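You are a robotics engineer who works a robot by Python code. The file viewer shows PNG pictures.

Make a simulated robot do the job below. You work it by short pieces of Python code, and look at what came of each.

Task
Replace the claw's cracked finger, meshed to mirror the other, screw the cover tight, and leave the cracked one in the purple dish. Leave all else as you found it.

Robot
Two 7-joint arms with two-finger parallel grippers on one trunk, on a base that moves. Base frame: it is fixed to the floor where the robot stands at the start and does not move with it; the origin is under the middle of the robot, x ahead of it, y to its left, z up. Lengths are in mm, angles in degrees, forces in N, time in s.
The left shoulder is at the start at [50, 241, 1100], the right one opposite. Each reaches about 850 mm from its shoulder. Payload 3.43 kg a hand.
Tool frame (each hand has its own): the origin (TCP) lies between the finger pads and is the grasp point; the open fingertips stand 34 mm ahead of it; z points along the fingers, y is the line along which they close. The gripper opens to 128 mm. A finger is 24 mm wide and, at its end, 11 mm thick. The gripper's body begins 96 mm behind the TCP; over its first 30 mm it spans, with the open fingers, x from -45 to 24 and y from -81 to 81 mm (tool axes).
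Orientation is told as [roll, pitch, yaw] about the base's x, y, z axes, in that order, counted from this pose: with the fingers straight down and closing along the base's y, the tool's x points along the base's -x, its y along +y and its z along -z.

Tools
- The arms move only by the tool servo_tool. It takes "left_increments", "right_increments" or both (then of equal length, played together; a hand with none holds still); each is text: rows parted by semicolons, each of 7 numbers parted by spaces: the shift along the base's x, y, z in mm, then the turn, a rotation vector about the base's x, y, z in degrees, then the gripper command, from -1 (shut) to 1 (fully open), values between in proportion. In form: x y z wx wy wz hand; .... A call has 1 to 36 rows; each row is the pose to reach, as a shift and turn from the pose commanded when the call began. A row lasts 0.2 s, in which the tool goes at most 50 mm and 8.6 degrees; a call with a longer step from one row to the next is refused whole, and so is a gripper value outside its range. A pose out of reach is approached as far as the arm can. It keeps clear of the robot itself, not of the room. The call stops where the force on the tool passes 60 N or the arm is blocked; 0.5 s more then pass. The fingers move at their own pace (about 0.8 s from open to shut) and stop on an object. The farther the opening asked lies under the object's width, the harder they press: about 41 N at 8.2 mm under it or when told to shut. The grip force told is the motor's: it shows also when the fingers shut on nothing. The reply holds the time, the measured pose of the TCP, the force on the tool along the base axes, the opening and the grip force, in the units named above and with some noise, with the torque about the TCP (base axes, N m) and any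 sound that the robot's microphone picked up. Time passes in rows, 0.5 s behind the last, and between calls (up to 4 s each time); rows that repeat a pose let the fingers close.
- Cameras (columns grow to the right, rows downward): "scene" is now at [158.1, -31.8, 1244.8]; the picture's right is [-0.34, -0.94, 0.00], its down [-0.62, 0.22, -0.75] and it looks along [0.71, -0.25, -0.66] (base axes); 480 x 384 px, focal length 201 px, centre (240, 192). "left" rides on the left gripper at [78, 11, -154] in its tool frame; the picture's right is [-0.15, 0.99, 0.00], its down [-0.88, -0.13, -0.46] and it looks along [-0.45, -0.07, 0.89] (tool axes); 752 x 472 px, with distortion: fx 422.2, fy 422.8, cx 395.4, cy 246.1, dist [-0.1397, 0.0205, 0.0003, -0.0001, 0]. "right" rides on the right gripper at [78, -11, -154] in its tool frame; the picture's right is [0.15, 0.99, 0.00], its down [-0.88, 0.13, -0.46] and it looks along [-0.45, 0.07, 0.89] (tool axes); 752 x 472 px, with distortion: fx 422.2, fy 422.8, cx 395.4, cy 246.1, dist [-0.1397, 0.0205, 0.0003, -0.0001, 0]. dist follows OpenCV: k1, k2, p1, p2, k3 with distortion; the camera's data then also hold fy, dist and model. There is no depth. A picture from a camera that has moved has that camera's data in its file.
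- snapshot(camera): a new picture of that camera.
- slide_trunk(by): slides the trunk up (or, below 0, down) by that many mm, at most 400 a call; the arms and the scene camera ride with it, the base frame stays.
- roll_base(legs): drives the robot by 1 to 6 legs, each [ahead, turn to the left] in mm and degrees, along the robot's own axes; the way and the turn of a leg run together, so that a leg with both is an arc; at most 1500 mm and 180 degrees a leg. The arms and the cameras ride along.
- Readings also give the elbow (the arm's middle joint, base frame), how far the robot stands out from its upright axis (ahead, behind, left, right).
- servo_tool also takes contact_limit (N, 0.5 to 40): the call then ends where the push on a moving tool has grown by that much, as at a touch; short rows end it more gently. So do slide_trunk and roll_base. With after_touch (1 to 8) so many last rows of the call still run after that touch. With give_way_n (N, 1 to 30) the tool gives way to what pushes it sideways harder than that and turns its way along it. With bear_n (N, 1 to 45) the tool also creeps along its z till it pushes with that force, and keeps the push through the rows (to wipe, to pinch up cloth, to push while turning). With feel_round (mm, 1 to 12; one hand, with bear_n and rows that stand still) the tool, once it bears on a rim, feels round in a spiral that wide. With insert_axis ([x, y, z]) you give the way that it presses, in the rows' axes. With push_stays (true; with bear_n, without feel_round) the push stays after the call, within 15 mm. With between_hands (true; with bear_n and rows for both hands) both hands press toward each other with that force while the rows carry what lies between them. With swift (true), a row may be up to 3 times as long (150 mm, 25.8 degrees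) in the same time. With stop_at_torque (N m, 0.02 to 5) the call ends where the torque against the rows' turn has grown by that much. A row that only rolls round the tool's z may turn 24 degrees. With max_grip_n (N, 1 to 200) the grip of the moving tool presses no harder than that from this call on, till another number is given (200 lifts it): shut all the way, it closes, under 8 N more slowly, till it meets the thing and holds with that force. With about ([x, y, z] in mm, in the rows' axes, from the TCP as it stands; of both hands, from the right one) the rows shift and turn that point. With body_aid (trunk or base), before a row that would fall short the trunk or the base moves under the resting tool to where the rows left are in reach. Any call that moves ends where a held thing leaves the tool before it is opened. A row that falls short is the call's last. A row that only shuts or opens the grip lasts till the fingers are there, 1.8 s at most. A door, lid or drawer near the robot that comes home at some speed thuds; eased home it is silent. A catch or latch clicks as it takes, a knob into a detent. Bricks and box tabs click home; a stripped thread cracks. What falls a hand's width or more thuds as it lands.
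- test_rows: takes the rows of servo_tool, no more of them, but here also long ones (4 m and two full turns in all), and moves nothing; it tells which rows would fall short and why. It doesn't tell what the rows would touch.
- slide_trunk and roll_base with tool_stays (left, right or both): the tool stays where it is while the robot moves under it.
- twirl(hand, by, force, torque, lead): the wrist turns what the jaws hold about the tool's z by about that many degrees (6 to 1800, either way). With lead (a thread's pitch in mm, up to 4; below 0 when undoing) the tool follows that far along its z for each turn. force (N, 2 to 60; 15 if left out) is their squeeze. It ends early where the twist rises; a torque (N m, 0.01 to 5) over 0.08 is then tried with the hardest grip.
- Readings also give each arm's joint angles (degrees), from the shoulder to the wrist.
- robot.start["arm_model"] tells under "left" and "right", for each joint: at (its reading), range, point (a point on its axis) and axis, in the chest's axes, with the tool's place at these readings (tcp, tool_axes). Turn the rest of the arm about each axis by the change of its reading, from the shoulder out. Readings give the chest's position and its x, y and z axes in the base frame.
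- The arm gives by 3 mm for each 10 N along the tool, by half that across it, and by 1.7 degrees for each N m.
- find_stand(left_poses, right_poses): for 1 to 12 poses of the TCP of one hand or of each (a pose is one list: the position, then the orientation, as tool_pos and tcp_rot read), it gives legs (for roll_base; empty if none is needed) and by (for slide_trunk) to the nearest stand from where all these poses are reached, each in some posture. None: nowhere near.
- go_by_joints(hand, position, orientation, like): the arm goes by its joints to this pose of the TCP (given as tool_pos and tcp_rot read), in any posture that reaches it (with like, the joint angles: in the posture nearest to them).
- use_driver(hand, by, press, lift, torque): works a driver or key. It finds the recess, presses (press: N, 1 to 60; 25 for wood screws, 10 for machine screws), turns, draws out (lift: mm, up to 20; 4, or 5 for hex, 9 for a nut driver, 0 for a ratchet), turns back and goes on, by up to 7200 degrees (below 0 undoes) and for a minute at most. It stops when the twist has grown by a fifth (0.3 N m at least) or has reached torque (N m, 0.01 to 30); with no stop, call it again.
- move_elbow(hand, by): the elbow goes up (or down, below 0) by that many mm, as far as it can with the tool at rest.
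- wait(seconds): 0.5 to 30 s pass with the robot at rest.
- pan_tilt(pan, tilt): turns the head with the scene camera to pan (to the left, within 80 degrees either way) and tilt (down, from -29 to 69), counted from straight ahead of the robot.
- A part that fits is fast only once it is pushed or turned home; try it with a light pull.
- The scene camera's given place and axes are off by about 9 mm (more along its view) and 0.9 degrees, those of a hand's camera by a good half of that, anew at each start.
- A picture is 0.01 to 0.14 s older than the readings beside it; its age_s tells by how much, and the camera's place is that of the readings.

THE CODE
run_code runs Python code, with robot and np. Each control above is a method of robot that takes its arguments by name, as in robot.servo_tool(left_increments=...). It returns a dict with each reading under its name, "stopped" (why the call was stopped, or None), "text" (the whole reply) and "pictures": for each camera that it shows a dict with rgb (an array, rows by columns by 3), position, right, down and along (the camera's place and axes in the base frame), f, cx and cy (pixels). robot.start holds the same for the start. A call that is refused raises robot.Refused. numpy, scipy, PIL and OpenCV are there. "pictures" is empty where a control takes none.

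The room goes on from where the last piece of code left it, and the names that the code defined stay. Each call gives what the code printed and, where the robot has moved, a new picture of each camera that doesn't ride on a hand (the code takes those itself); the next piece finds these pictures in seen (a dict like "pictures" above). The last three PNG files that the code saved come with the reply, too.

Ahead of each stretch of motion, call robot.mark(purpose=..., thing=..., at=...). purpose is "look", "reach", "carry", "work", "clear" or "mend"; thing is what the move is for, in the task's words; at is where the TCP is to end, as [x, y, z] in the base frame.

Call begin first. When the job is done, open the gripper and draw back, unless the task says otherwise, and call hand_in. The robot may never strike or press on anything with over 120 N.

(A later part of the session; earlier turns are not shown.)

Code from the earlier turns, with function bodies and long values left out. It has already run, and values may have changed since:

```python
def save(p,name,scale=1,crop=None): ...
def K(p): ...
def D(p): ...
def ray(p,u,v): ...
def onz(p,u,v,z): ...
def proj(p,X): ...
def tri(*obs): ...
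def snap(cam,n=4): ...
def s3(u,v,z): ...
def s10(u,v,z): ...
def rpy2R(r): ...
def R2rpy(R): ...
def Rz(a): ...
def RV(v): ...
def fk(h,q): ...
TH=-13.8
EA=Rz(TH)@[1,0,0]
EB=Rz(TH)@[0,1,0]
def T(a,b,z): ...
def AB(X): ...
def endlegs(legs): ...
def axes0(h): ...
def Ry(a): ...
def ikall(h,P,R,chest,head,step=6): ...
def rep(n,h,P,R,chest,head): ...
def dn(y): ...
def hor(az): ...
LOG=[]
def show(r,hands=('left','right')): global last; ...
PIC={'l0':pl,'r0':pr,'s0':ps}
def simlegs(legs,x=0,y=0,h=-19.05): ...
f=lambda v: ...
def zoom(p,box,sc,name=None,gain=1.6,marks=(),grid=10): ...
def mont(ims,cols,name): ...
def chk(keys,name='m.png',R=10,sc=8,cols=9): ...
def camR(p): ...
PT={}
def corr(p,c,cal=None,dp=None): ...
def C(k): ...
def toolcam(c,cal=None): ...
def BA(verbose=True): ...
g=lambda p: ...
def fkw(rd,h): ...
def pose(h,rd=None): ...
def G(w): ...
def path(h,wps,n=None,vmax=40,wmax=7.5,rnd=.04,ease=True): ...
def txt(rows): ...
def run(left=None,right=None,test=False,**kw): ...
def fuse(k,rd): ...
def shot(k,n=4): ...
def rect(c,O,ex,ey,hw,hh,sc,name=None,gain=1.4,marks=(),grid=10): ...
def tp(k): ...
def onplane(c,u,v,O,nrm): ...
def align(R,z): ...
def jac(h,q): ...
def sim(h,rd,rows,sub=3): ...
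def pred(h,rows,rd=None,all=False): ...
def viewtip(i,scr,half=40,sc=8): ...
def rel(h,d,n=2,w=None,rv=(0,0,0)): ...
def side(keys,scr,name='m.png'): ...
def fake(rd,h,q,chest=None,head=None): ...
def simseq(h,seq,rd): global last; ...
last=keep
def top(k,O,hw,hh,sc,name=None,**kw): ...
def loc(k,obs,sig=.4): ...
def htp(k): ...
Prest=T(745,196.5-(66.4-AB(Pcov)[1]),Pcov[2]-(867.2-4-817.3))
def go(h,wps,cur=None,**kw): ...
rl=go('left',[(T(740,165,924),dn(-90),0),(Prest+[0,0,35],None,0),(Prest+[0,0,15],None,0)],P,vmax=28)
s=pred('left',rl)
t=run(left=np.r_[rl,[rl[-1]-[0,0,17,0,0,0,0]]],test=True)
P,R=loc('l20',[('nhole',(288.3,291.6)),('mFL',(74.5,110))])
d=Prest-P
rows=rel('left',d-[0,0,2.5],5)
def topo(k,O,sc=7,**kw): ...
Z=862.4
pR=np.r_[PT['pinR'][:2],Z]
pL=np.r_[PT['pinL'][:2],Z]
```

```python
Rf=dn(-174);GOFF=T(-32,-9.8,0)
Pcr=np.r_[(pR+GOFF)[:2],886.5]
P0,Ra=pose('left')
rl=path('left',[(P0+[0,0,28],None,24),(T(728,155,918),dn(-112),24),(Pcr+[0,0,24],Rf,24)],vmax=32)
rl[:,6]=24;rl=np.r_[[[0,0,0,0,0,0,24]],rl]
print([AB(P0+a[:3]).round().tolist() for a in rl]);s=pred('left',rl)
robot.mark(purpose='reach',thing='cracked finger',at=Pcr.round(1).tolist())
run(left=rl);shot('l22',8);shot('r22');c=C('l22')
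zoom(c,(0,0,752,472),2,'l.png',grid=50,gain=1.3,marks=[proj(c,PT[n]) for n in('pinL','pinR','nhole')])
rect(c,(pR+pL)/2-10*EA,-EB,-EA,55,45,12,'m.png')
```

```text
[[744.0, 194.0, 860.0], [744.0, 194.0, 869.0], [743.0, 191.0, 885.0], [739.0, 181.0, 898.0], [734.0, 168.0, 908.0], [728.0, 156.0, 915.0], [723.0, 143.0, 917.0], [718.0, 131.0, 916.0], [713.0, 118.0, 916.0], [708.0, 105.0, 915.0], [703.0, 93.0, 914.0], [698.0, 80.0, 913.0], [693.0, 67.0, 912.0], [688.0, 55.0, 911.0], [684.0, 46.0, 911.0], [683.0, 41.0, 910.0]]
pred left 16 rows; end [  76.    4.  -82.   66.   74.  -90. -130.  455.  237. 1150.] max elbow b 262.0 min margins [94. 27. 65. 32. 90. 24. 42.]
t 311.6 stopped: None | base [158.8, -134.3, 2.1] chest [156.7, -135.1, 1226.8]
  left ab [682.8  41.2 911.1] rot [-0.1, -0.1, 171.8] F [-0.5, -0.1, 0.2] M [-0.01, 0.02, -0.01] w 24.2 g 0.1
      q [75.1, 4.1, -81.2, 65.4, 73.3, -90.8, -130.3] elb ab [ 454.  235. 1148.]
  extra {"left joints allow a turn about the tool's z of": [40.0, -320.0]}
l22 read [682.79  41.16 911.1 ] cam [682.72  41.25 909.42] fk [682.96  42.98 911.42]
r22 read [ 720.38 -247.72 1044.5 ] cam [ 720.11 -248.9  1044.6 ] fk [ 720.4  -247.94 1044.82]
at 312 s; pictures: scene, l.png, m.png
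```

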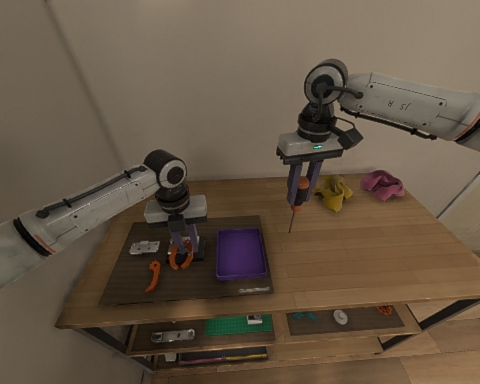

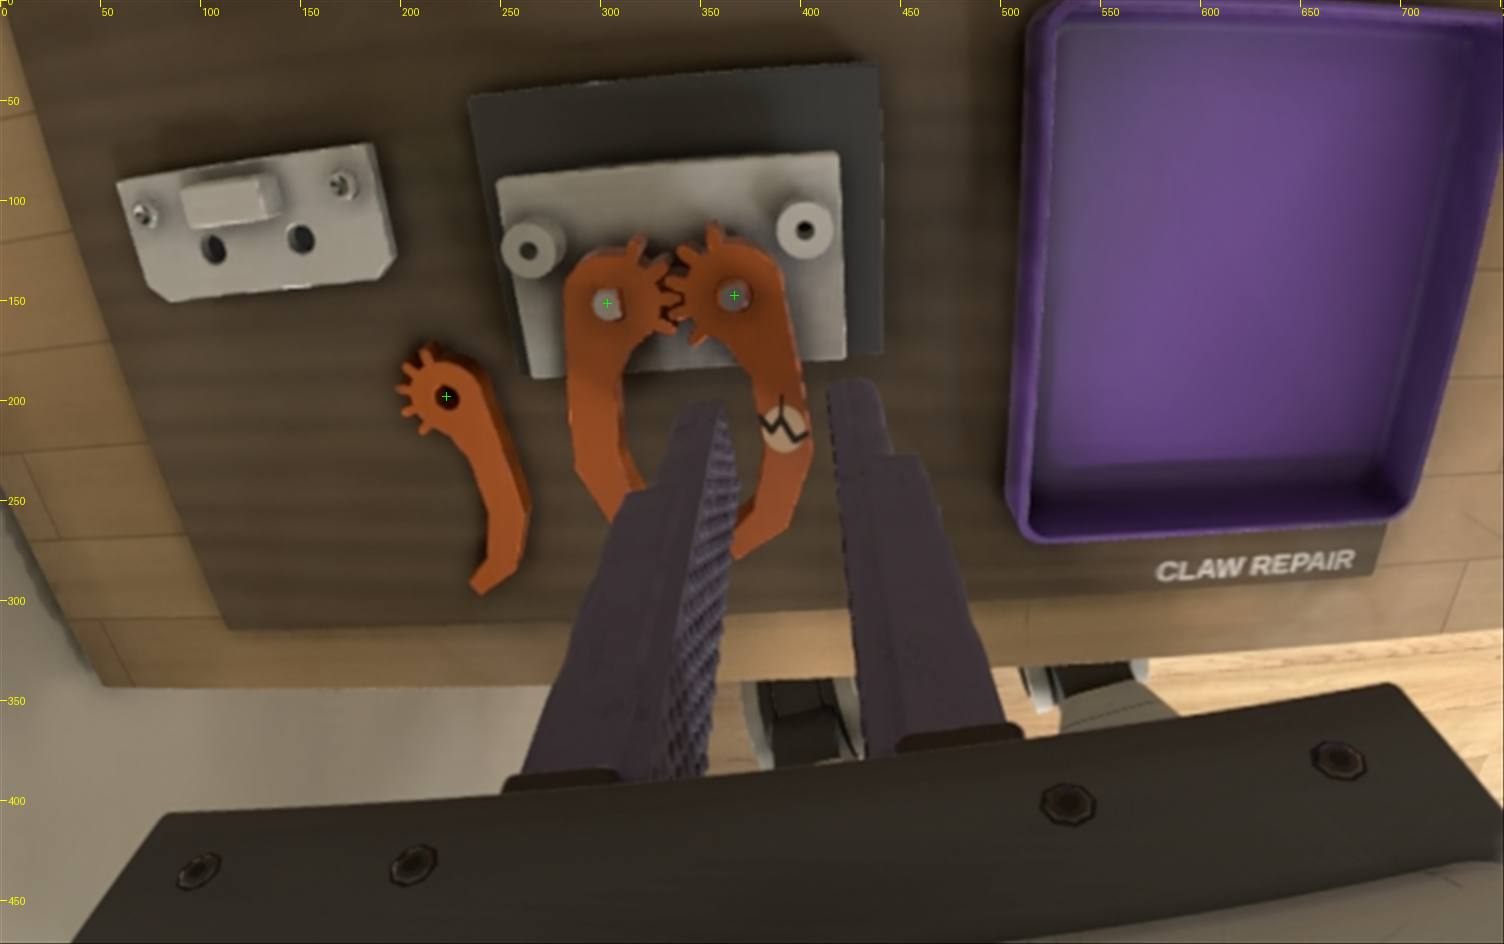

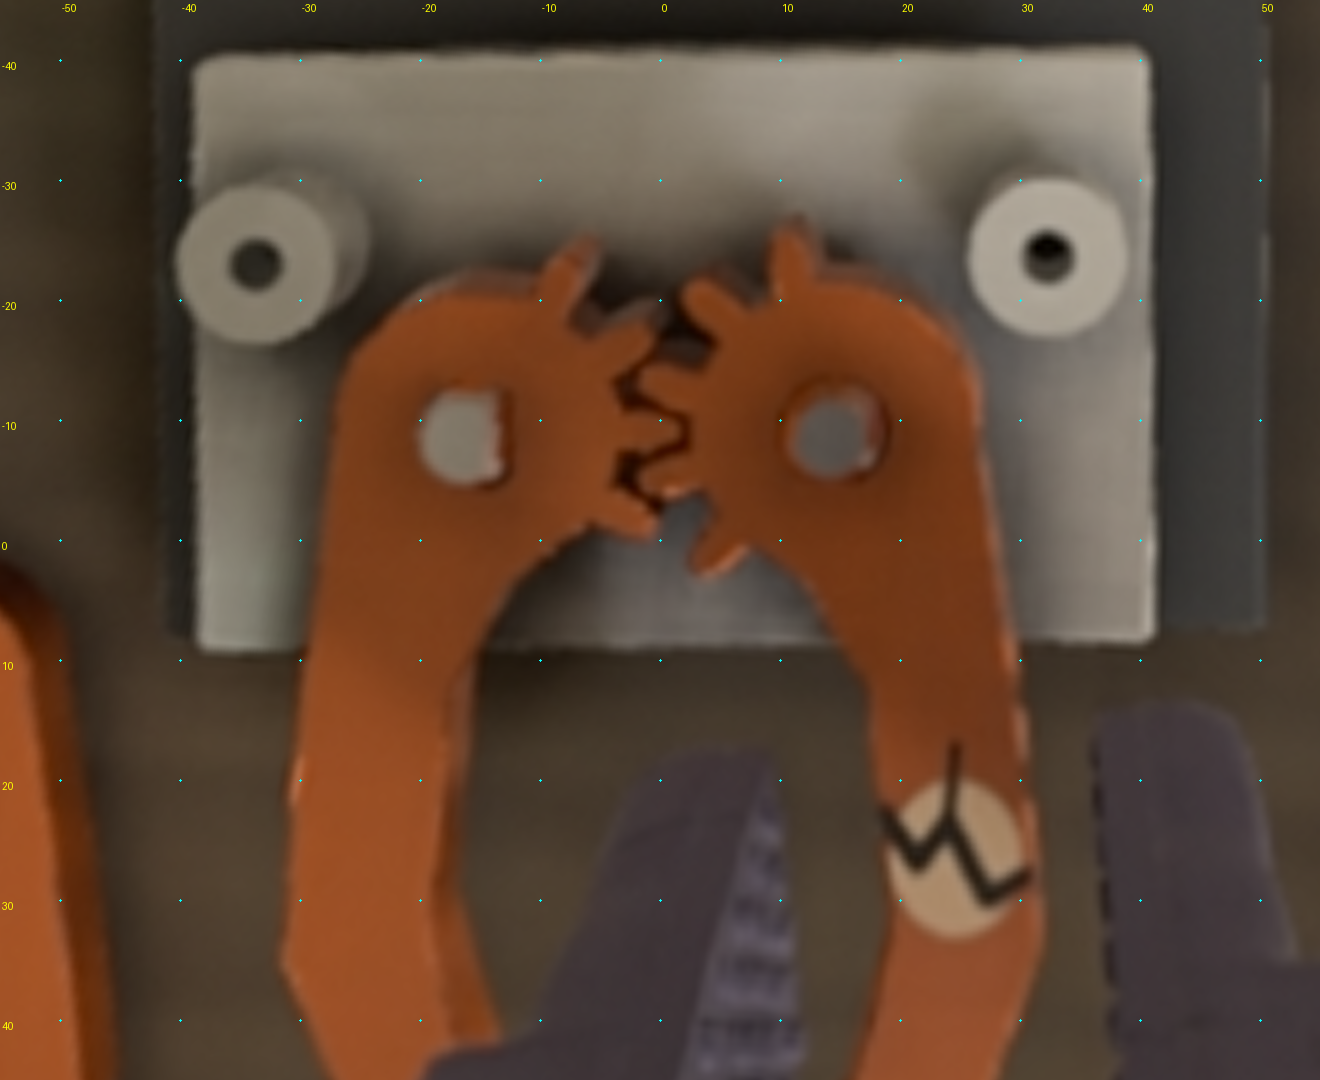

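```python
def blob(k,X,rad,dark=True,it=3,ch=None):
    """centre (pixel) of a round dark hole of radius rad near X, in its level plane"""
    c=C(k);X=np.array(X,float);sc=10;h=int(rad+3)
    for _ in range(it):
        a=rect(c,X,-EB,-EA,h,h,sc,grid=0).arr;a=a.mean(2) if ch is None else a[...,ch]
        j,i=np.mgrid[-h*sc:h*sc,-h*sc:h*sc]/sc;rr=np.hypot(i,j)
        out=np.median(a[(rr>rad+.8)&(rr<rad+1.8)]);inn=np.percentile(a[rr<rad*.75],80 if dark else 20)
        w=np.clip((out-a)/(out-inn),0,1);w=np.clip((w-.25)/.5,0,1)*(rr<rad+1.6)
        X=X-EB*(w*i).sum()/w.sum()-EA*(w*j).sum()/w.sum()
    return tuple(proj(c,X)),X
PT['postL']=np.r_[PT['scrL'][:2],863.2];PT['postR']=np.r_[PT['scrR'][:2],863.2]
def locposts(k,names=('postL','postR'),extra=()):
    return loc(k,[(n,blob(k,PT[n],2.15)[0]) for n in names]+list(extra),sig=.25)
P,R=locposts('l22',extra=[('nhole',blob('l22',PT['nhole'],4.1)[0])]);print(AB(P),R2rpy(R)[2]-TH)
rl=go('left',[(Pcr,Rf,22)],P,n=3);rl[:,:2]=rl[-1,:2]*.8
run(left=np.r_[rl,[np.r_[rl[-1,:6],0]]],max_grip_n=22)
shot('l23',8);P,R=locposts('l23');print(AB(P),R2rpy(R)[2]-TH)
rect(C('l23'),(pR+pL)/2-10*EA,-EB,-EA,55,45,12,'m.png')
```

```text
l22 dp [ 0.48 -0.68  0.69  0.01  0.01 -0.06] res [ 0.03 -0.44  0.09  0.27 -0.14  0.19]
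[683.42  41.35 911.35] 185.6032254039683
t 313.4 stopped: None | base [158.8, -134.3, 2.1] chest [156.3, -135.2, 1226.8]
  left ab [683.   41.9 888.5] rot [0.2, 0.1, 172.2] F [1.9, -2.3, 4.6] M [-0.06, -0.1, 0.01] w 12.4 g 21.8
      q [72.9, 4.0, -82.0, 64.4, 71.8, -88.3, -130.6] elb ab [ 449.  237. 1137.]
  extra {"left joints allow a turn about the tool's z of": [40.0, -320.0]}
l23 read [683.01  41.93 888.5 ] cam [683.22  39.69 887.61] fk [682.56  42.61 888.42]
l23 dp [ 0.33 -0.05  0.41 -0.01 -0.01 -0.08] res [-0.1  -0.35  0.08  0.34]
[683.29  41.52 888.58] 185.96693738907743
at 313 s; pictures: scene, m.png
```

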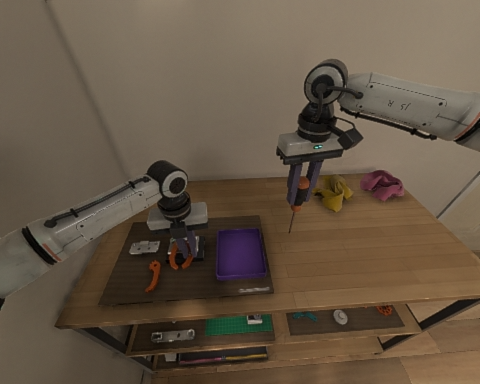

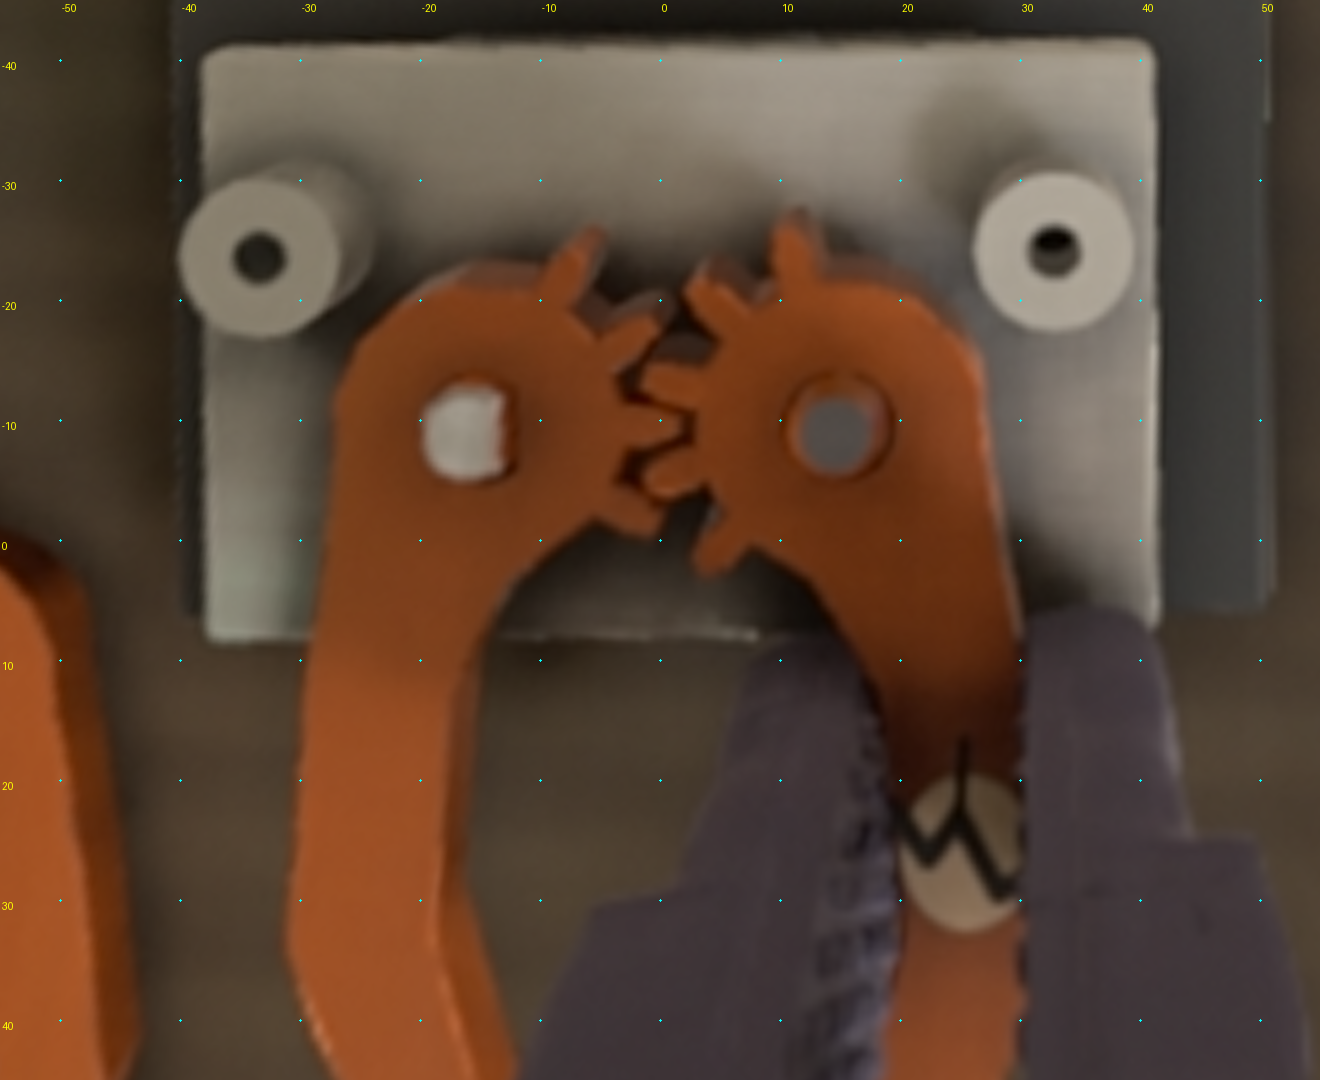

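```python
Pcr_real,Rcr_real=P.copy(),R.copy()
c=C('l22');print('dish rim',[AB(onz(c,u/2,v/2,826)).round() for u,v in((1025,540),(1412,515),(1055,5))])
Pdish=T(685,-80,843)
robot.mark(purpose='carry',thing='cracked finger',at=Pdish.round(1).tolist())
run(left=rel('left',[0,0,29],6),contact_limit=12)
shot('l24',8);shot('r24');P,R=locposts('l24');print(AB(P),R2rpy(R)[2]-TH)
rect(C('l24'),(pR+pL)/2-10*EA,-EB,-EA,55,45,12,'m.png');zoom(PIC['r24'],(630,160,752,290),8,'r.png',grid=50,gain=1.3)
print(AB(tri((C('l22'),512.5,270),(C('l2'),319,161),(C('l8'),393,67))[0]))
```

```text
dish rim [array([619., -35., 826.]), array([ 621., -175.,  826.]), array([778., -34., 826.])]
t 315.0 stopped: None | base [158.8, -134.3, 2.1] chest [156.6, -135.1, 1226.8]
  left ab [681.9  42.2 913.5] rot [0.1, -0.1, 172.2] F [-0.4, 0.4, -0.5] M [-0.02, -0.04, -0.03] w 12.3 g 21.5
      q [75.0, 4.3, -80.5, 65.9, 73.1, -91.4, -129.8] elb ab [ 452.  237. 1148.]
  extra {"left joints allow a turn about the tool's z of": [40.0, -320.0]}
l24 read [681.92  42.18 913.5 ] cam [682.72  41.07 913.56] fk [681.88  42.98 914.48]
r24 read [ 720.38 -247.72 1044.6 ] cam [ 720.11 -248.88 1044.61] fk [ 720.3  -247.97 1044.82]
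l24 dp [ 0.17 -0.55  0.54 -0.02 -0.   -0.06] res [-0.14 -0.32  0.15  0.31]
[682.5   41.61 914.37] 185.99070349447183
[624.38 -32.77 833.38]
at 315 s; pictures: scene, m.png, r.png
```

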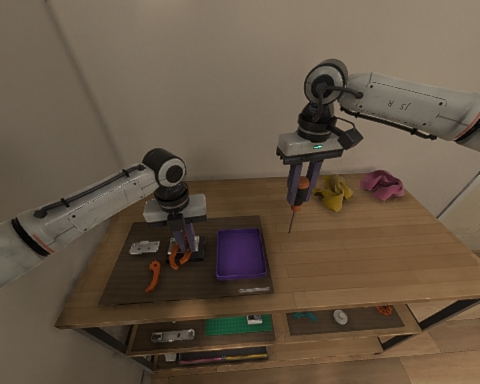

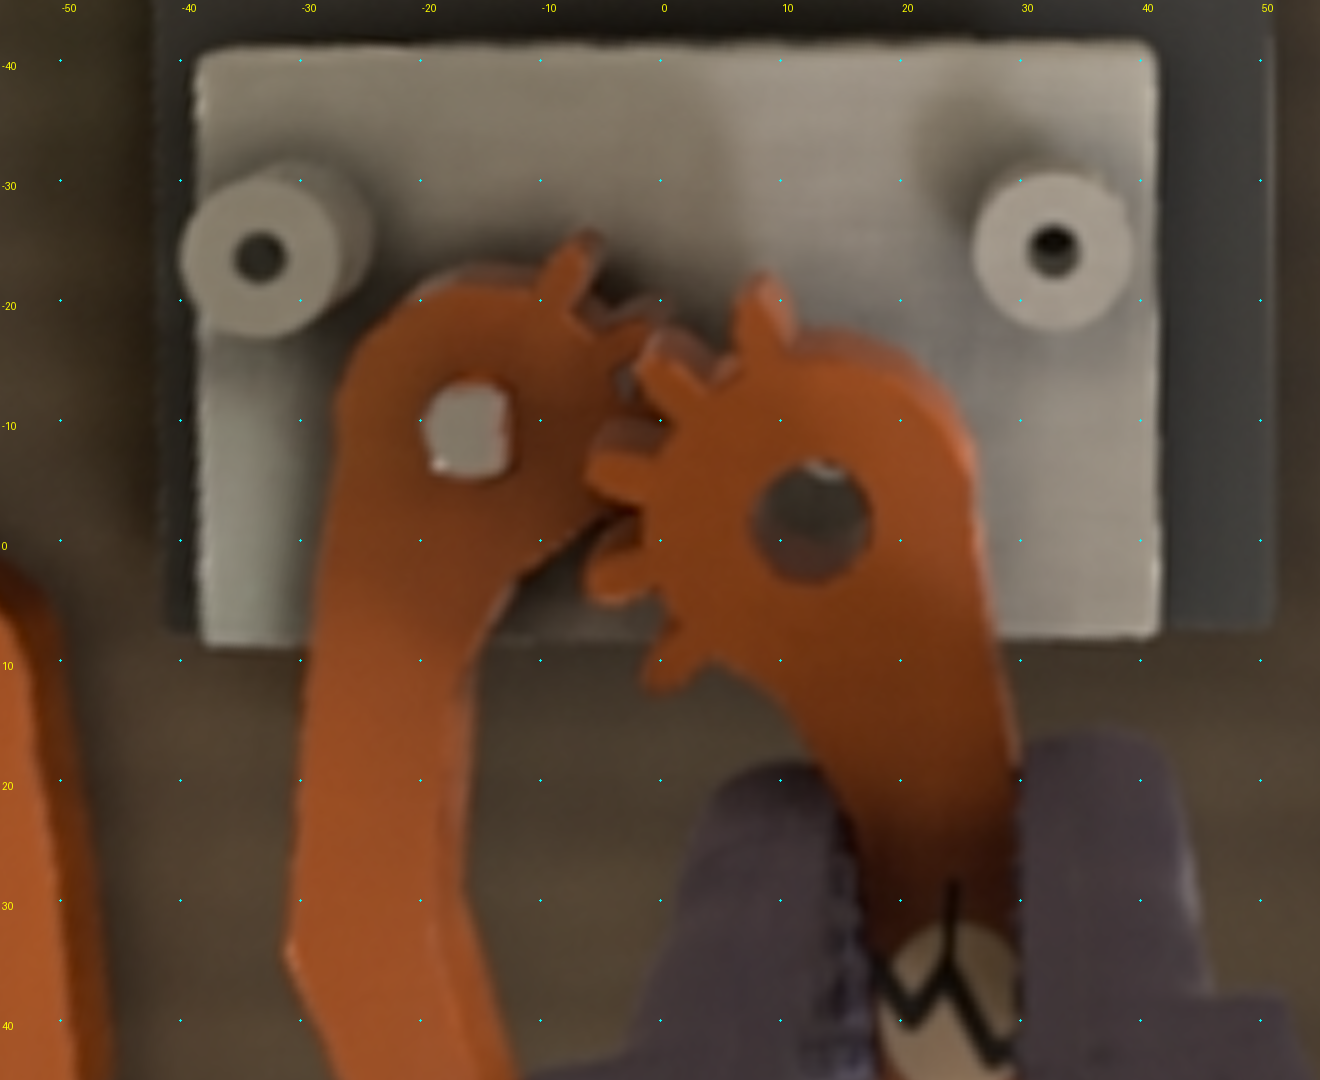

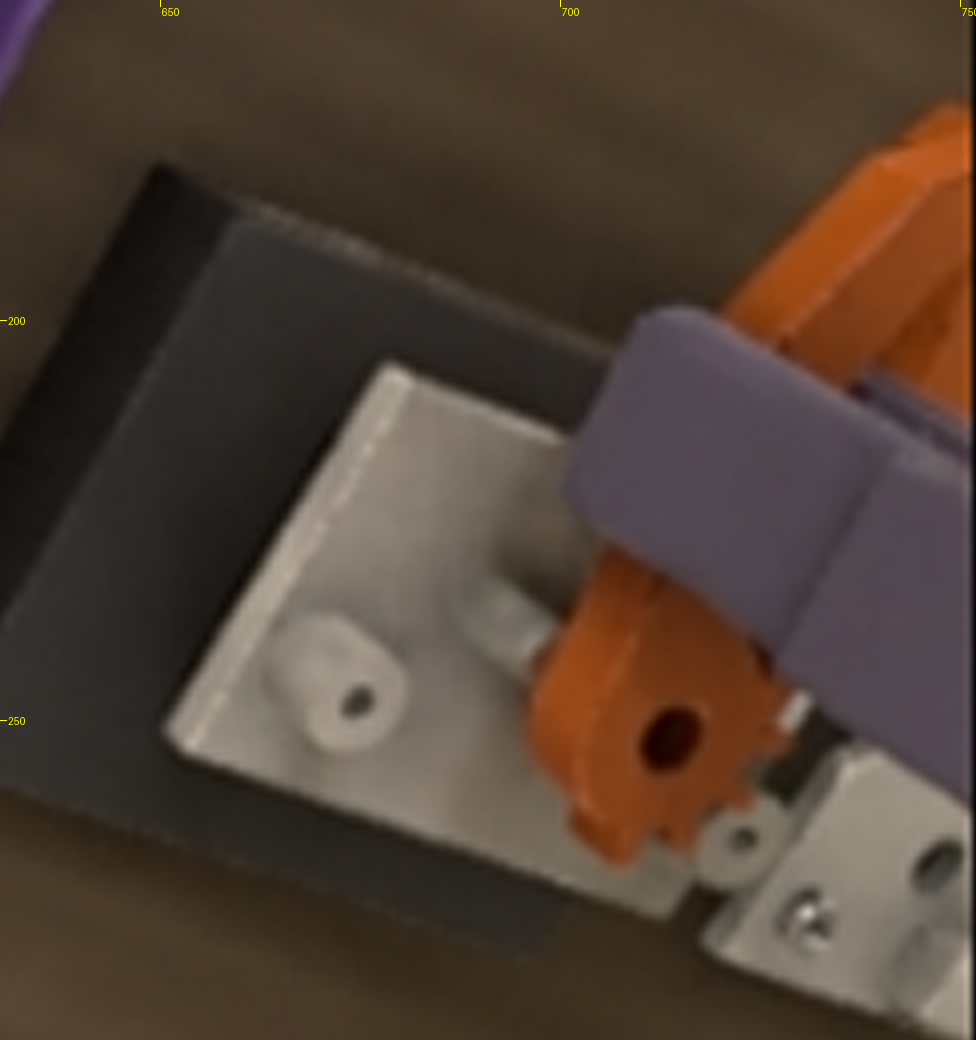

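```python
Pdish=T(690,-75,844)
rl=go('left',[(T(685,-25,914),None,0),(Pdish+[0,0,48],None,0),(Pdish+[0,0,9],None,0)],P,vmax=28)
s=pred('left',rl);t=run(left=np.r_[rl,[rl[-1]-[0,0,14,0,0,0,0]]],test=True)
if 'every row' in t['text']:
    run(left=rl);run(left=rel('left',[0,0,-14],4),contact_limit=2.5)
    shot('l25',8);zoom(PIC['l25'],(0,0,752,472),2,'l.png',grid=50,gain=1.3)
```

```text
pred left 8 rows; end [  70.  -18.  -85.   40.   69.  -83. -131.  459.  114. 1132.] max elbow b 231.0 min margins [95.  5. 62. 38. 91. 24. 41.]
left hand would fall short: row 7, 8, 9 (row 7: the arm would meet the robot's body; short by 19.0 mm and 0.0 degrees; the last pose is in reach with the trunk moved by -50.0 mm; with body_aid the robot looks for a place from which the rows are in reach)
at 315 s; pictures: scene
```

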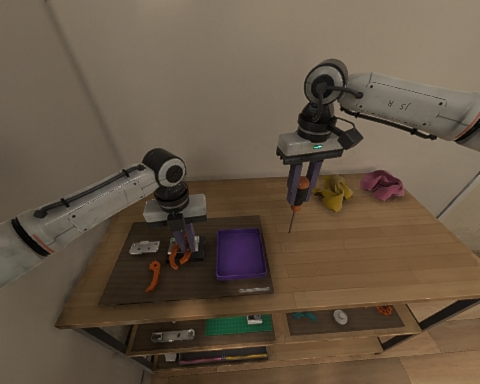

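```python
Pdish=T(680,-70,844);Rd=RV(EA*-5)@Rf;print(AB(Rd[:,2]))
robot.mark(purpose='carry',thing='cracked finger',at=Pdish.round(1).tolist())
rl=go('left',[(T(682,-25,914),None,0),(Pdish+[0,0,48],Rd,0),(Pdish+[0,0,9],None,0)],P,vmax=28)
s=pred('left',rl);t=run(left=np.r_[rl,[rl[-1]-[0,0,14,0,0,0,0]]],test=True)
if 'every row' in t['text']:
    run(left=rl);run(left=rel('left',[0,0,-14],4),contact_limit=2.5)
    shot('l25',8);zoom(PIC['l25'],(0,0,752,472),2,'l.png',grid=50,gain=1.3)
```

```text
[ 0.   -0.09 -1.  ]
pred left 8 rows; end [  69.  -11.  -83.   51.   70.  -82. -129.  458.  152. 1121.] max elbow b 232.0 min margins [95. 12. 64. 49. 91. 24. 43.]
every row is in reach
t 317.0 stopped: None | base [158.8, -134.3, 2.1] chest [155.8, -136.0, 1227.2]
  left ab [680.5 -68.8 852.8] rot [4.9, -0.2, 172.3] F [0.0, 0.2, 0.8] M [0.03, -0.04, -0.01] w 12.3 g 21.5
      q [68.9, -11.3, -83.1, 50.9, 70.3, -81.7, -128.4] elb ab [ 461.  152. 1119.]
  extra {"left joints allow a turn about the tool's z of": [40.0, -240.0]}
t 318.1 stopped: stopped in row 3 (left hand): the force on the tool changed by as much as was asked; the commanded pose now lies on the row's line, as far along as the tool got | base [158.8, -134.3, 2.1] chest [155.7, -136.0, 1227.2]
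  left ab [679.4 -69.6 847.7] rot [4.8, -0.3, 172.2] F [0.0, -0.1, -0.3] M [0.03, 0.04, -0.03] w 12.3 g 21.3
      q [68.5, -11.5, -83.2, 50.3, 70.1, -81.3, -128.7] elb ab [ 457.  150. 1120.]
  extra {"left joints allow a turn about the tool's z of": [40.0, -230.0], 'stopped in row 3 (left hand)': "the force on the tool changed by as much as was asked; the commanded pose now lies on the row's line, as far along as the tool got"}
l25 read [679.42 -69.64 847.7 ] cam [680.4  -70.82 847.3 ] fk [678.97 -70.23 849.8 ]
at 318 s; pictures: scene, l.png
```

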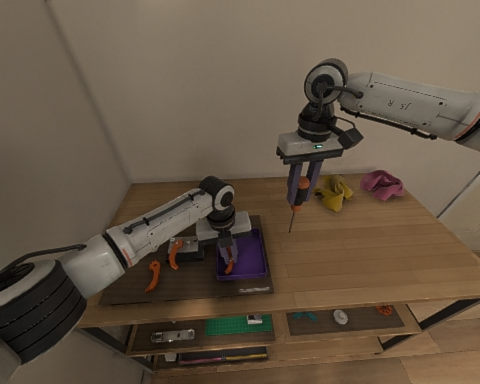

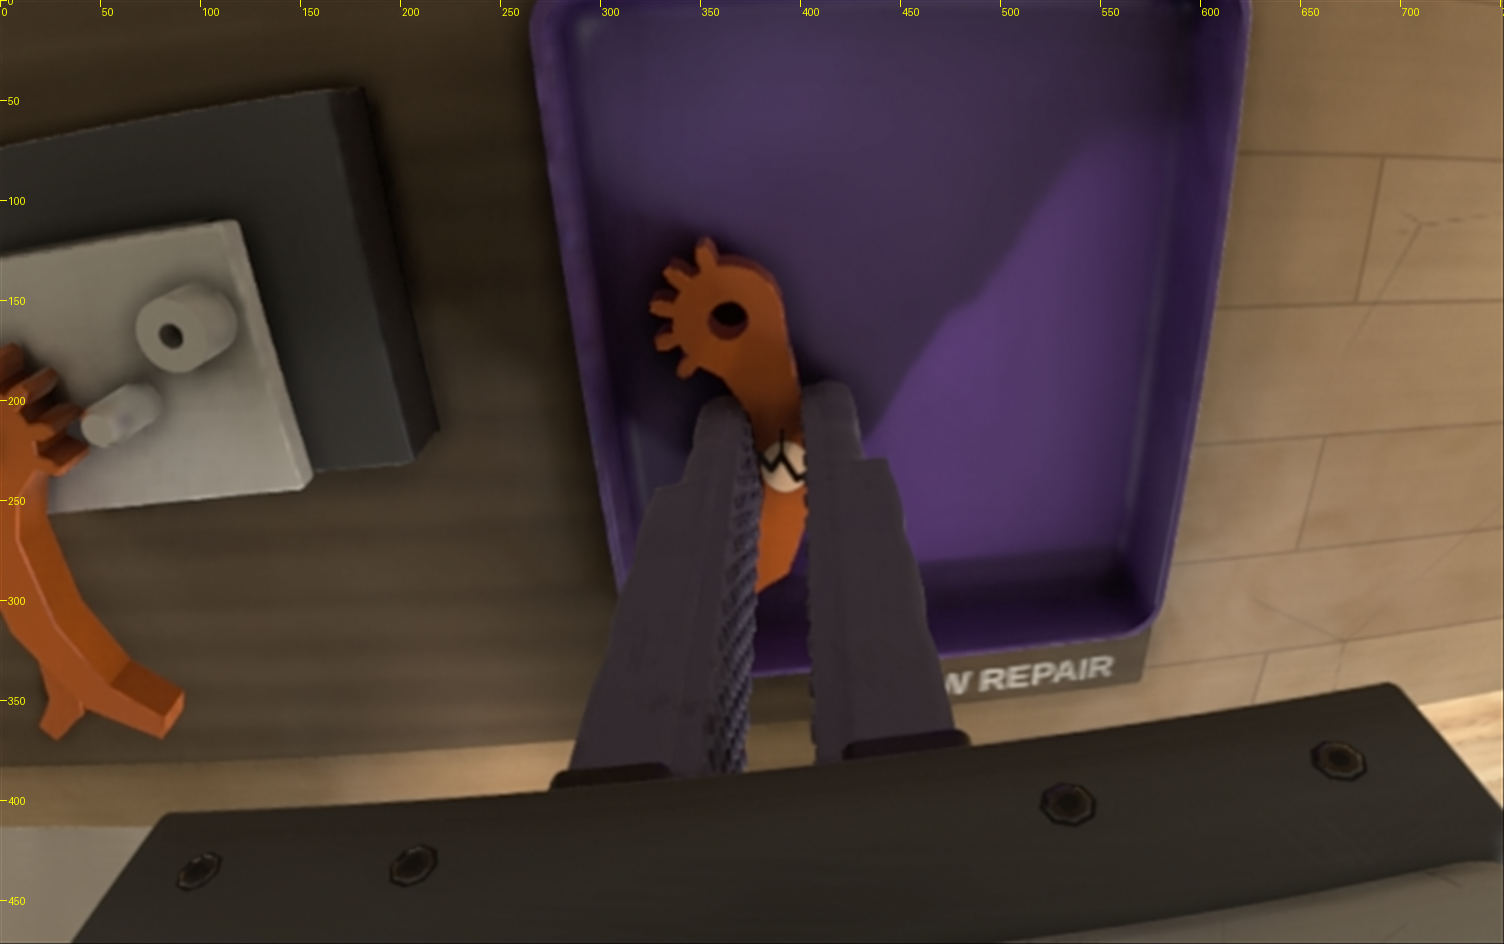

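```python
Pnew=np.r_[(PT['nhole']+GOFF)[:2],841.5];Pmid=T(668,45,915)
P0,Ra=pose('left')
rl=path('left',[(P0+[0,0,40],None,24),(T(676,-25,912),Rf,24),(Pmid,Rf,24)],vmax=32);rl[:,6]=24;rl=np.r_[[[0,0,0,0,0,0,24]],rl]
s=pred('left',rl);rd=fake(LOG[-1],'left',s[-1,:7]);P,R=pose('left',rd)
sq=[('new',[(T(650,128,912),None,24),(Pnew+[0,0,50],None,24),(Pnew,None,24)]),('place',[(Pnew+[0,0,40],None,0),(T(660,132,914),None,0),(Pcr+[0,0,26],None,0)])]
for sw,q,mg,e in ikall('left',P,R,np.array(rd['chest position']),2.2,10):
    if q[5]<0 and sw in(30,40,50): print(sw,AB(e).round(),q.round());simseq('left',sq,fake(rd,'left',q))
robot.mark(purpose='reach',thing='new finger',at=Pnew.round(1).tolist())
run(left=rl);shot('l26',8);P,R=locposts('l26');print(AB(P))
zoom(PIC['l26'],(0,0,752,472),2,'l.png',grid=50,gain=1.3);rect(C('l26'),(pR+pL)/2-10*EA,-EB,-EA,55,45,12,'m.png')
```

```text
pred left 9 rows; end [  75.    7.  -81.   71.   73.  -92. -127.  448.  250. 1148.] max elbow b 250.0 min margins [95. 11. 64. 48. 91. 23. 43.]
30 [ 419.  180. 1051.] [  52.   -5.  -43.   71.   33. -113. -143.]
new pred left 6 rows; end [  43.    8.  -41.   77.   33. -106. -151.  369.  243. 1011.] max elbow b 245.0 min margins [109.  19. 105.  63. 129.  -0.  21.]
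place pred left 7 rows; end [  54.   -7.  -43.   65.   32. -110. -145.  427.  172. 1061.] max elbow b 245.0 min margins [110.  16. 104.  63. 129.   1.  21.]
40 [ 426.  202. 1067.] [  56.   -1.  -51.   71.   43. -109. -138.]
new pred left 6 rows; end [  47.   13.  -50.   77.   42. -102. -146.  375.  266. 1030.] max elbow b 270.0 min margins [113.  24.  97.  63. 119.   4.  26.]
place pred left 7 rows; end [  58.   -3.  -51.   65.   42. -107. -140.  433.  192. 1076.] max elbow b 269.0 min margins [112.  20.  96.  63. 119.   5.  26.]
50 [ 433.  221. 1086.] [  61.    2.  -59.   71.   52. -105. -134.]
new pred left 6 rows; end [  52.   16.  -59.   77.   51.  -97. -142.  382.  286. 1051.] max elbow b 291.0 min margins [109.  27.  88.  63. 110.   9.  30.]
place pred left 7 rows; end [  63.   -0.  -59.   65.   51. -103. -136.  439.  209. 1093.] max elbow b 290.0 min margins [107.  23.  88.  63. 110.  10.  31.]
t 320.6 stopped: None | base [158.8, -134.3, 2.1] chest [155.8, -136.1, 1227.2]
  left ab [668.   44.3 916.3] rot [0.1, -0.2, 172.4] F [0.4, 0.3, 0.4] M [-0.03, 0.0, 0.01] w 24.3 g 0.1
      q [74.5, 6.7, -80.2, 70.9, 73.1, -92.3, -127.3] elb ab [ 448.  250. 1143.]
  extra {"left joints allow a turn about the tool's z of": [40.0, -320.0]}
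l26 read [668.01  44.32 916.3 ] cam [668.64  44.66 916.13] fk [668.18  44.39 917.37]
l26 dp [ 0.87 -0.31 -0.01 -0.02 -0.03 -0.06] res [-0.04 -0.3   0.03  0.25]
[669.29  44.43 916.55]
at 321 s; pictures: scene, l.png, m.png
```

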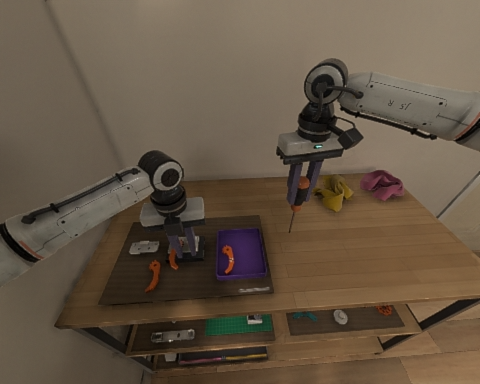

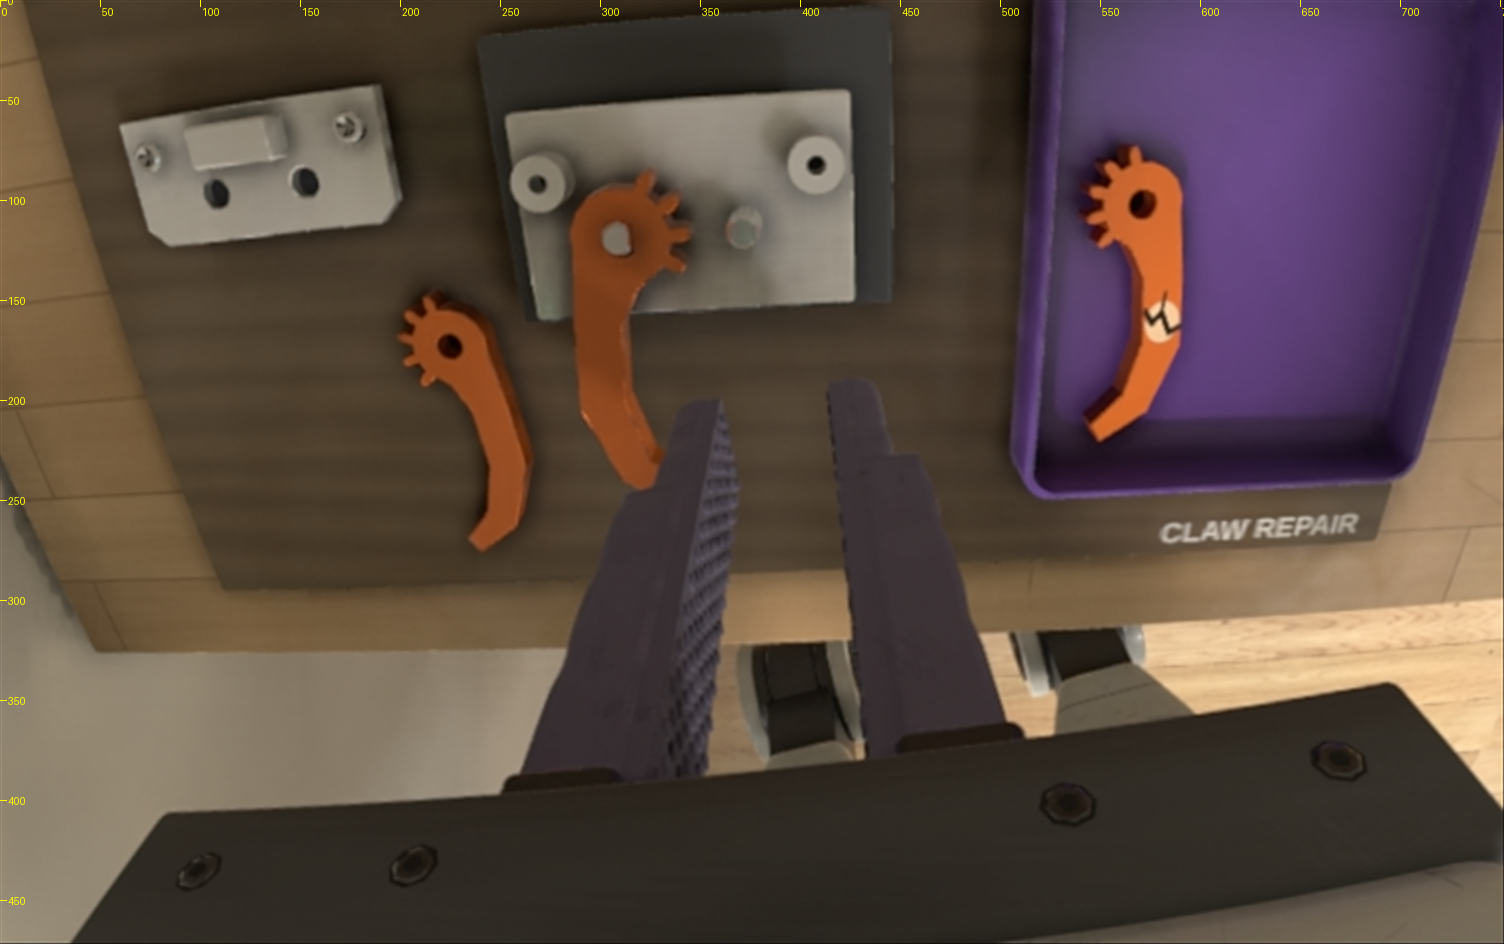

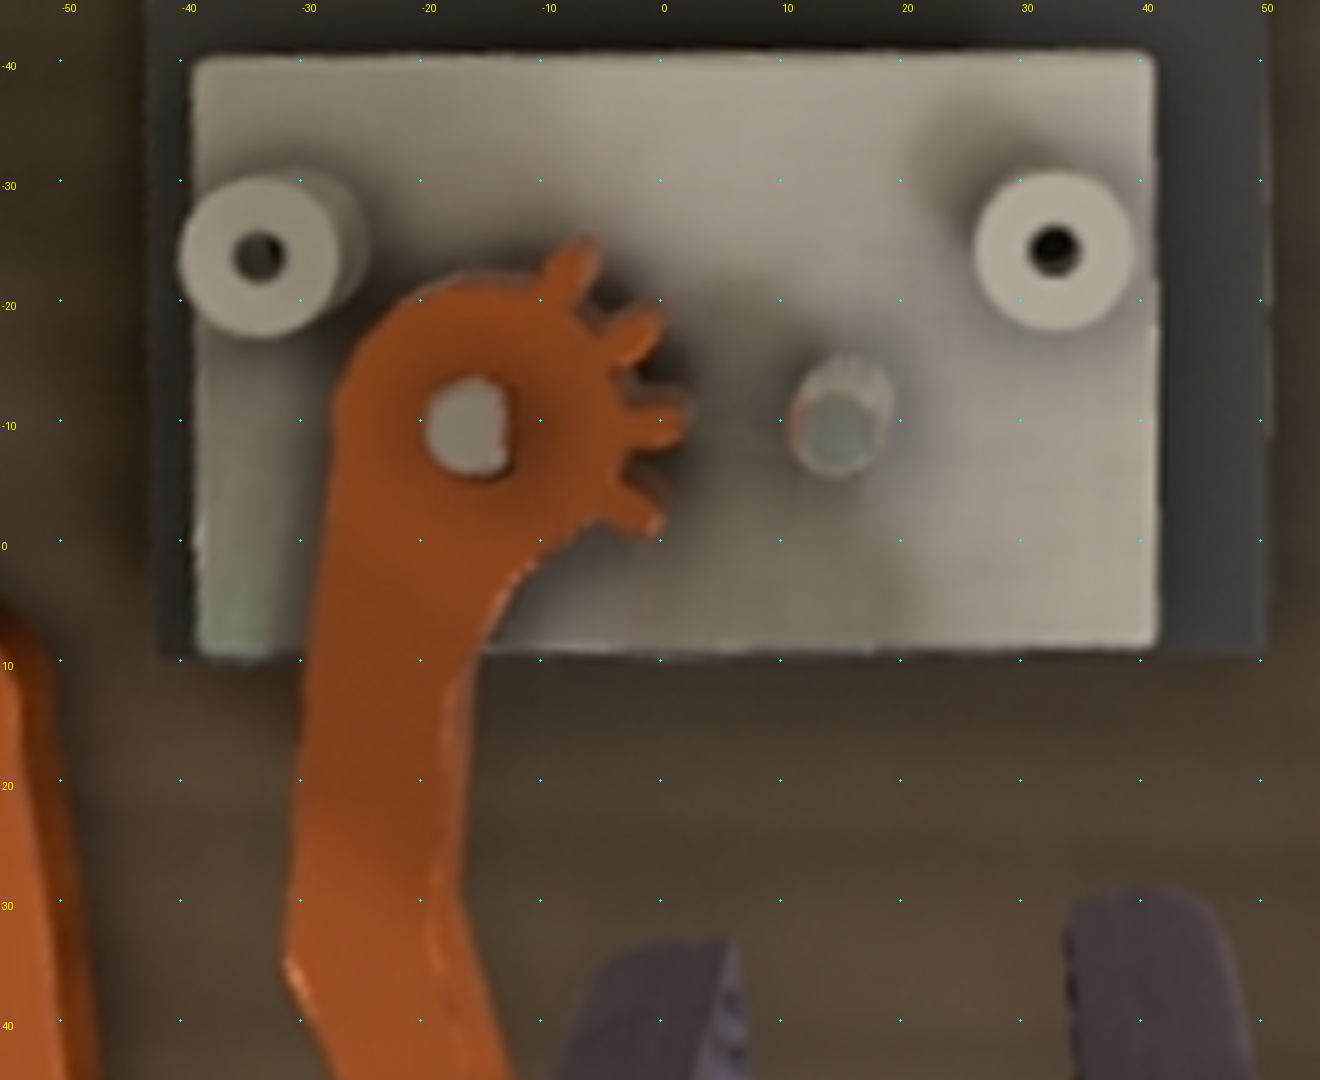

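```python
r=robot.move_elbow(hand='left',by=-74);show(r,['left'])
rl=path('left',[(T(660,98,908),Rf,24),(T(654,116,903),Rf,24)],vmax=32);s=pred('left',rl)
print('worst',max(AB(x[3])[1] for x in ikall('left',T(654,116,903),Rf,np.array(last['chest position']),2.2)))
if s[:,8].max()<280:
    run(left=rl);shot('l27',6);P,R=loc('l27',[('nhole',blob('l27',PT['nhole'],4.2)[0]),('postL',blob('l27',PT['postL'],2.15)[0])]);print(AB(P))
    rl=go('left',[(Pnew+[0,0,48],Rf,24),(Pnew,Rf,22)],P,vmax=22,rnd=.03);s=pred('left',rl)
    topo('l27',PT['nhole']).save('m.png')
```

```text
t 321.8 stopped: None | base [158.8, -134.3, 2.1] chest [155.8, -136.1, 1227.3]
  left ab [667.9  44.5 916.1] rot [0.2, -0.4, 172.4] F [0.4, 0.0, -0.9] M [-0.01, 0.01, -0.01] w 24.3 g 0.1
      q [58.3, -0.2, -53.5, 70.8, 46.3, -108.0, -136.6] elb ab [ 430.  211. 1072.]
pred left 5 rows; end [  55.   10.  -51.   78.   48. -108. -141.  403.  261. 1061.] max elbow b 261.0 min margins [112.  24.  94.  66. 116.   7.  31.]
worst 309.83689661939604
t 323.2 stopped: None | base [158.8, -134.3, 2.1] chest [156.4, -135.3, 1224.1]
  left ab [655.9 117.4 902.2] rot [0.3, 0.4, 172.5] F [-0.4, 0.8, 0.2] M [-0.02, 0.03, 0.02] w 24.3 g 0.2
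      q [58.9, 13.3, -58.1, 78.9, 54.4, -103.9, -137.6] elb ab [ 407.  280. 1077.]
  extra {"left joints allow a turn about the tool's z of": [40.0, -320.0]}
l27 read [655.92 117.45 902.2 ] cam [653.91 114.87 902.03] fk [655.45 117.02 902.47]
l27 dp [ 0.79 -0.47  0.68  0.   -0.01  0.01] res [-0.22  0.4   0.2  -0.39]
[655.99 116.19 902.91]
pred left 6 rows; end [  53.   17.  -60.   78.   52.  -97. -141.  384.  291. 1052.] max elbow b 295.0 min margins [112.  37.  87.  63. 109.  11.  31.]
at 323 s; pictures: scene, m.png
```

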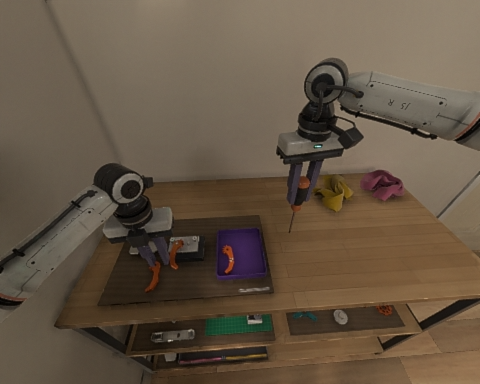

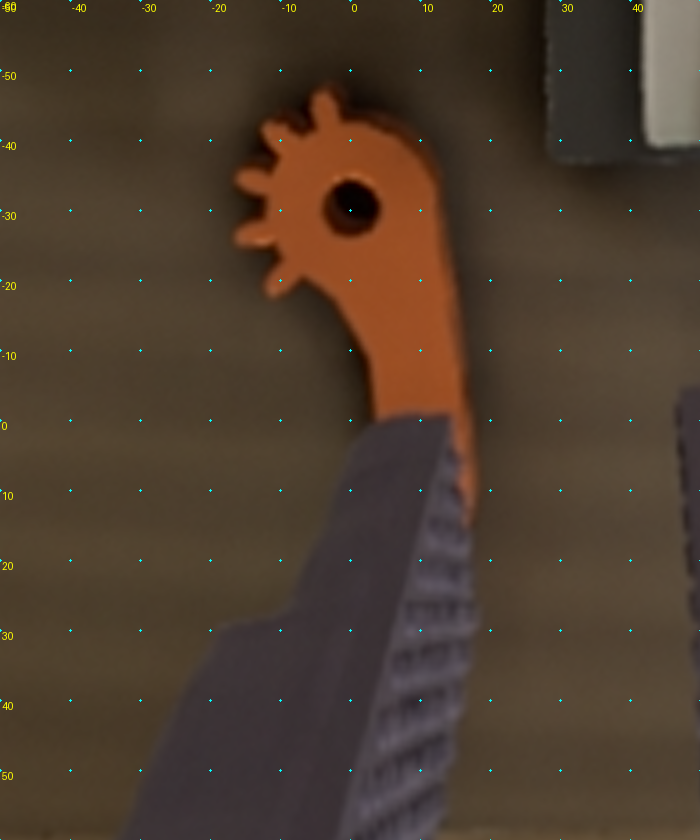

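```python
B=np.r_[last['chest position'][:2],0];rad=last['stands out'][2]-((np.array(last['left_elbow'])-B)@Rz(2.2))[1];print('elbow radius',rad)
if rad<62:
    rl=go('left',[(Pnew+[0,0,42],Rf,24),(Pnew,Rf,22)],P,vmax=22,rnd=.03)
    print([AB(P+a[:3]).round().tolist() for a in rl])
    run(left=rl);shot('l28',6);P,R=loc('l28',[('nhole',blob('l28',PT['nhole'],4.2)[0])]);print(AB(P),AB(Pnew),R2rpy(R)[2]-TH)
    mont([zoom(PIC[k],(300,100,460,320),4) for k in('l24','l28')],2,'m.png')
```

```text
elbow radius 69.66387027583909
at 323 s; pictures: none, as the robot has not moved
```

```python
rd=simseq('left',[('base',-50),('new',[(Pnew+[0,0,42],Rf,24),(Pnew,Rf,22)]),('place',[(Pnew+[0,0,40],None,0),(T(660,132,914),None,0),(Pcr+[0,0,26],None,0),(Pcr,None,0)])],LOG[-1])
r=robot.roll_base(legs=[[-50,0]],tool_stays='left');show(r)
shot('l28',6);P,R=loc('l28',[('nhole',blob('l28',PT['nhole'],4.2)[0]),('postL',blob('l28',PT['postL'],2.15)[0])]);print(AB(P))
rl=go('left',[(Pnew+[0,0,42],Rf,24),(Pnew,Rf,22)],P,vmax=22,rnd=.03);s=pred('left',rl)
print([AB(P+a[:3]).round().tolist() for a in rl])
if s[:,8].max()<272:
    run(left=rl);print(last['stands out']);shot('l29',6);P,R=loc('l29',[('nhole',blob('l29',PT['nhole'],4.2)[0])]);print(AB(P),AB(Pnew),R2rpy(R)[2]-TH)
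    mont([zoom(PIC[k],(300,100,460,320),4) for k in('l24','l29')],2,'m.png')
```

```text
new pred left 4 rows; end [  59.   11.  -60.   61.   52.  -93. -149.  364.  251. 1073.] max elbow b 258.0 min margins [107.  33.  87.  59. 110.  16.  23.]
place pred left 7 rows; end [  68.   -7.  -61.   43.   52.  -93. -147.  408.  163. 1117.] max elbow b 257.0 min margins [101.  16.  86.  41. 109.  15.  23.]
t 324.9 stopped: None | base [106.1, -136.5, 1.9] chest [105.7, -138.3, 1223.6]
  left ab [655.5 117.5 902.1] rot [0.2, 0.4, 172.5] F [0.1, 0.4, -0.4] M [0.05, -0.02, -0.02] w 24.3 g 0.0
      q [64.2, 8.0, -58.5, 62.0, 54.0, -99.3, -146.2] elb ab [ 383.  243. 1102.]
  right ab [ 672.2 -262.3 1045.4] rot [0.0, 0.2, -3.6] F [1.0, 0.2, -0.8] M [0.01, 0.0, -0.04] w 29.2 g 40.7
      q [93.2, 55.2, -84.3, 97.8, -86.9, 98.2, -131.0] elb ab [ 502. -507. 1237.]
l28 read [655.51 117.45 902.1 ] cam [653.47 114.83 901.94] fk [654.84 116.37 901.16]
l28 dp [ 0.8  -0.24  1.01  0.02  0.    0.01] res [-0.29  0.62  0.22 -0.53]
[655.42 116.21 902.75]
pred left 6 rows; end [  59.   11.  -60.   61.   52.  -93. -149.  364.  250. 1073.] max elbow b 257.0 min margins [106.  32.  87.  59. 110.  16.  23.]
[[653.0, 121.0, 899.0], [648.0, 130.0, 892.0], [644.0, 140.0, 879.0], [644.0, 140.0, 861.0], [644.0, 140.0, 848.0], [644.0, 140.0, 842.0]]
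t 326.4 stopped: None | base [106.1, -136.5, 1.9] chest [105.9, -138.2, 1223.6]
  left ab [643.6 140.6 841.8] rot [-0.1, -0.2, 172.0] F [-0.1, -0.1, 1.9] M [-0.02, 0.01, -0.01] w 21.3 g 0.0
      q [58.9, 10.8, -60.0, 60.5, 52.3, -93.1, -149.8] elb ab [ 364.  253. 1076.]
  extra {"left joints allow a turn about the tool's z of": [20.0, -310.0]}
[655.0, 280.0, 357.0, 549.0]
l29 read [643.64 140.59 841.8 ] cam [641.92 139.03 840.9 ] fk [643.02 140.93 839.92]
l29 dp [ 0.64  0.48 -0.09  0.01 -0.02 -0.01] res [-0.09 -0.07]
[643.41 140.86 840.77] [643.55 140.09 841.5 ] 185.82256627689478
at 326 s; pictures: scene, m.png
```

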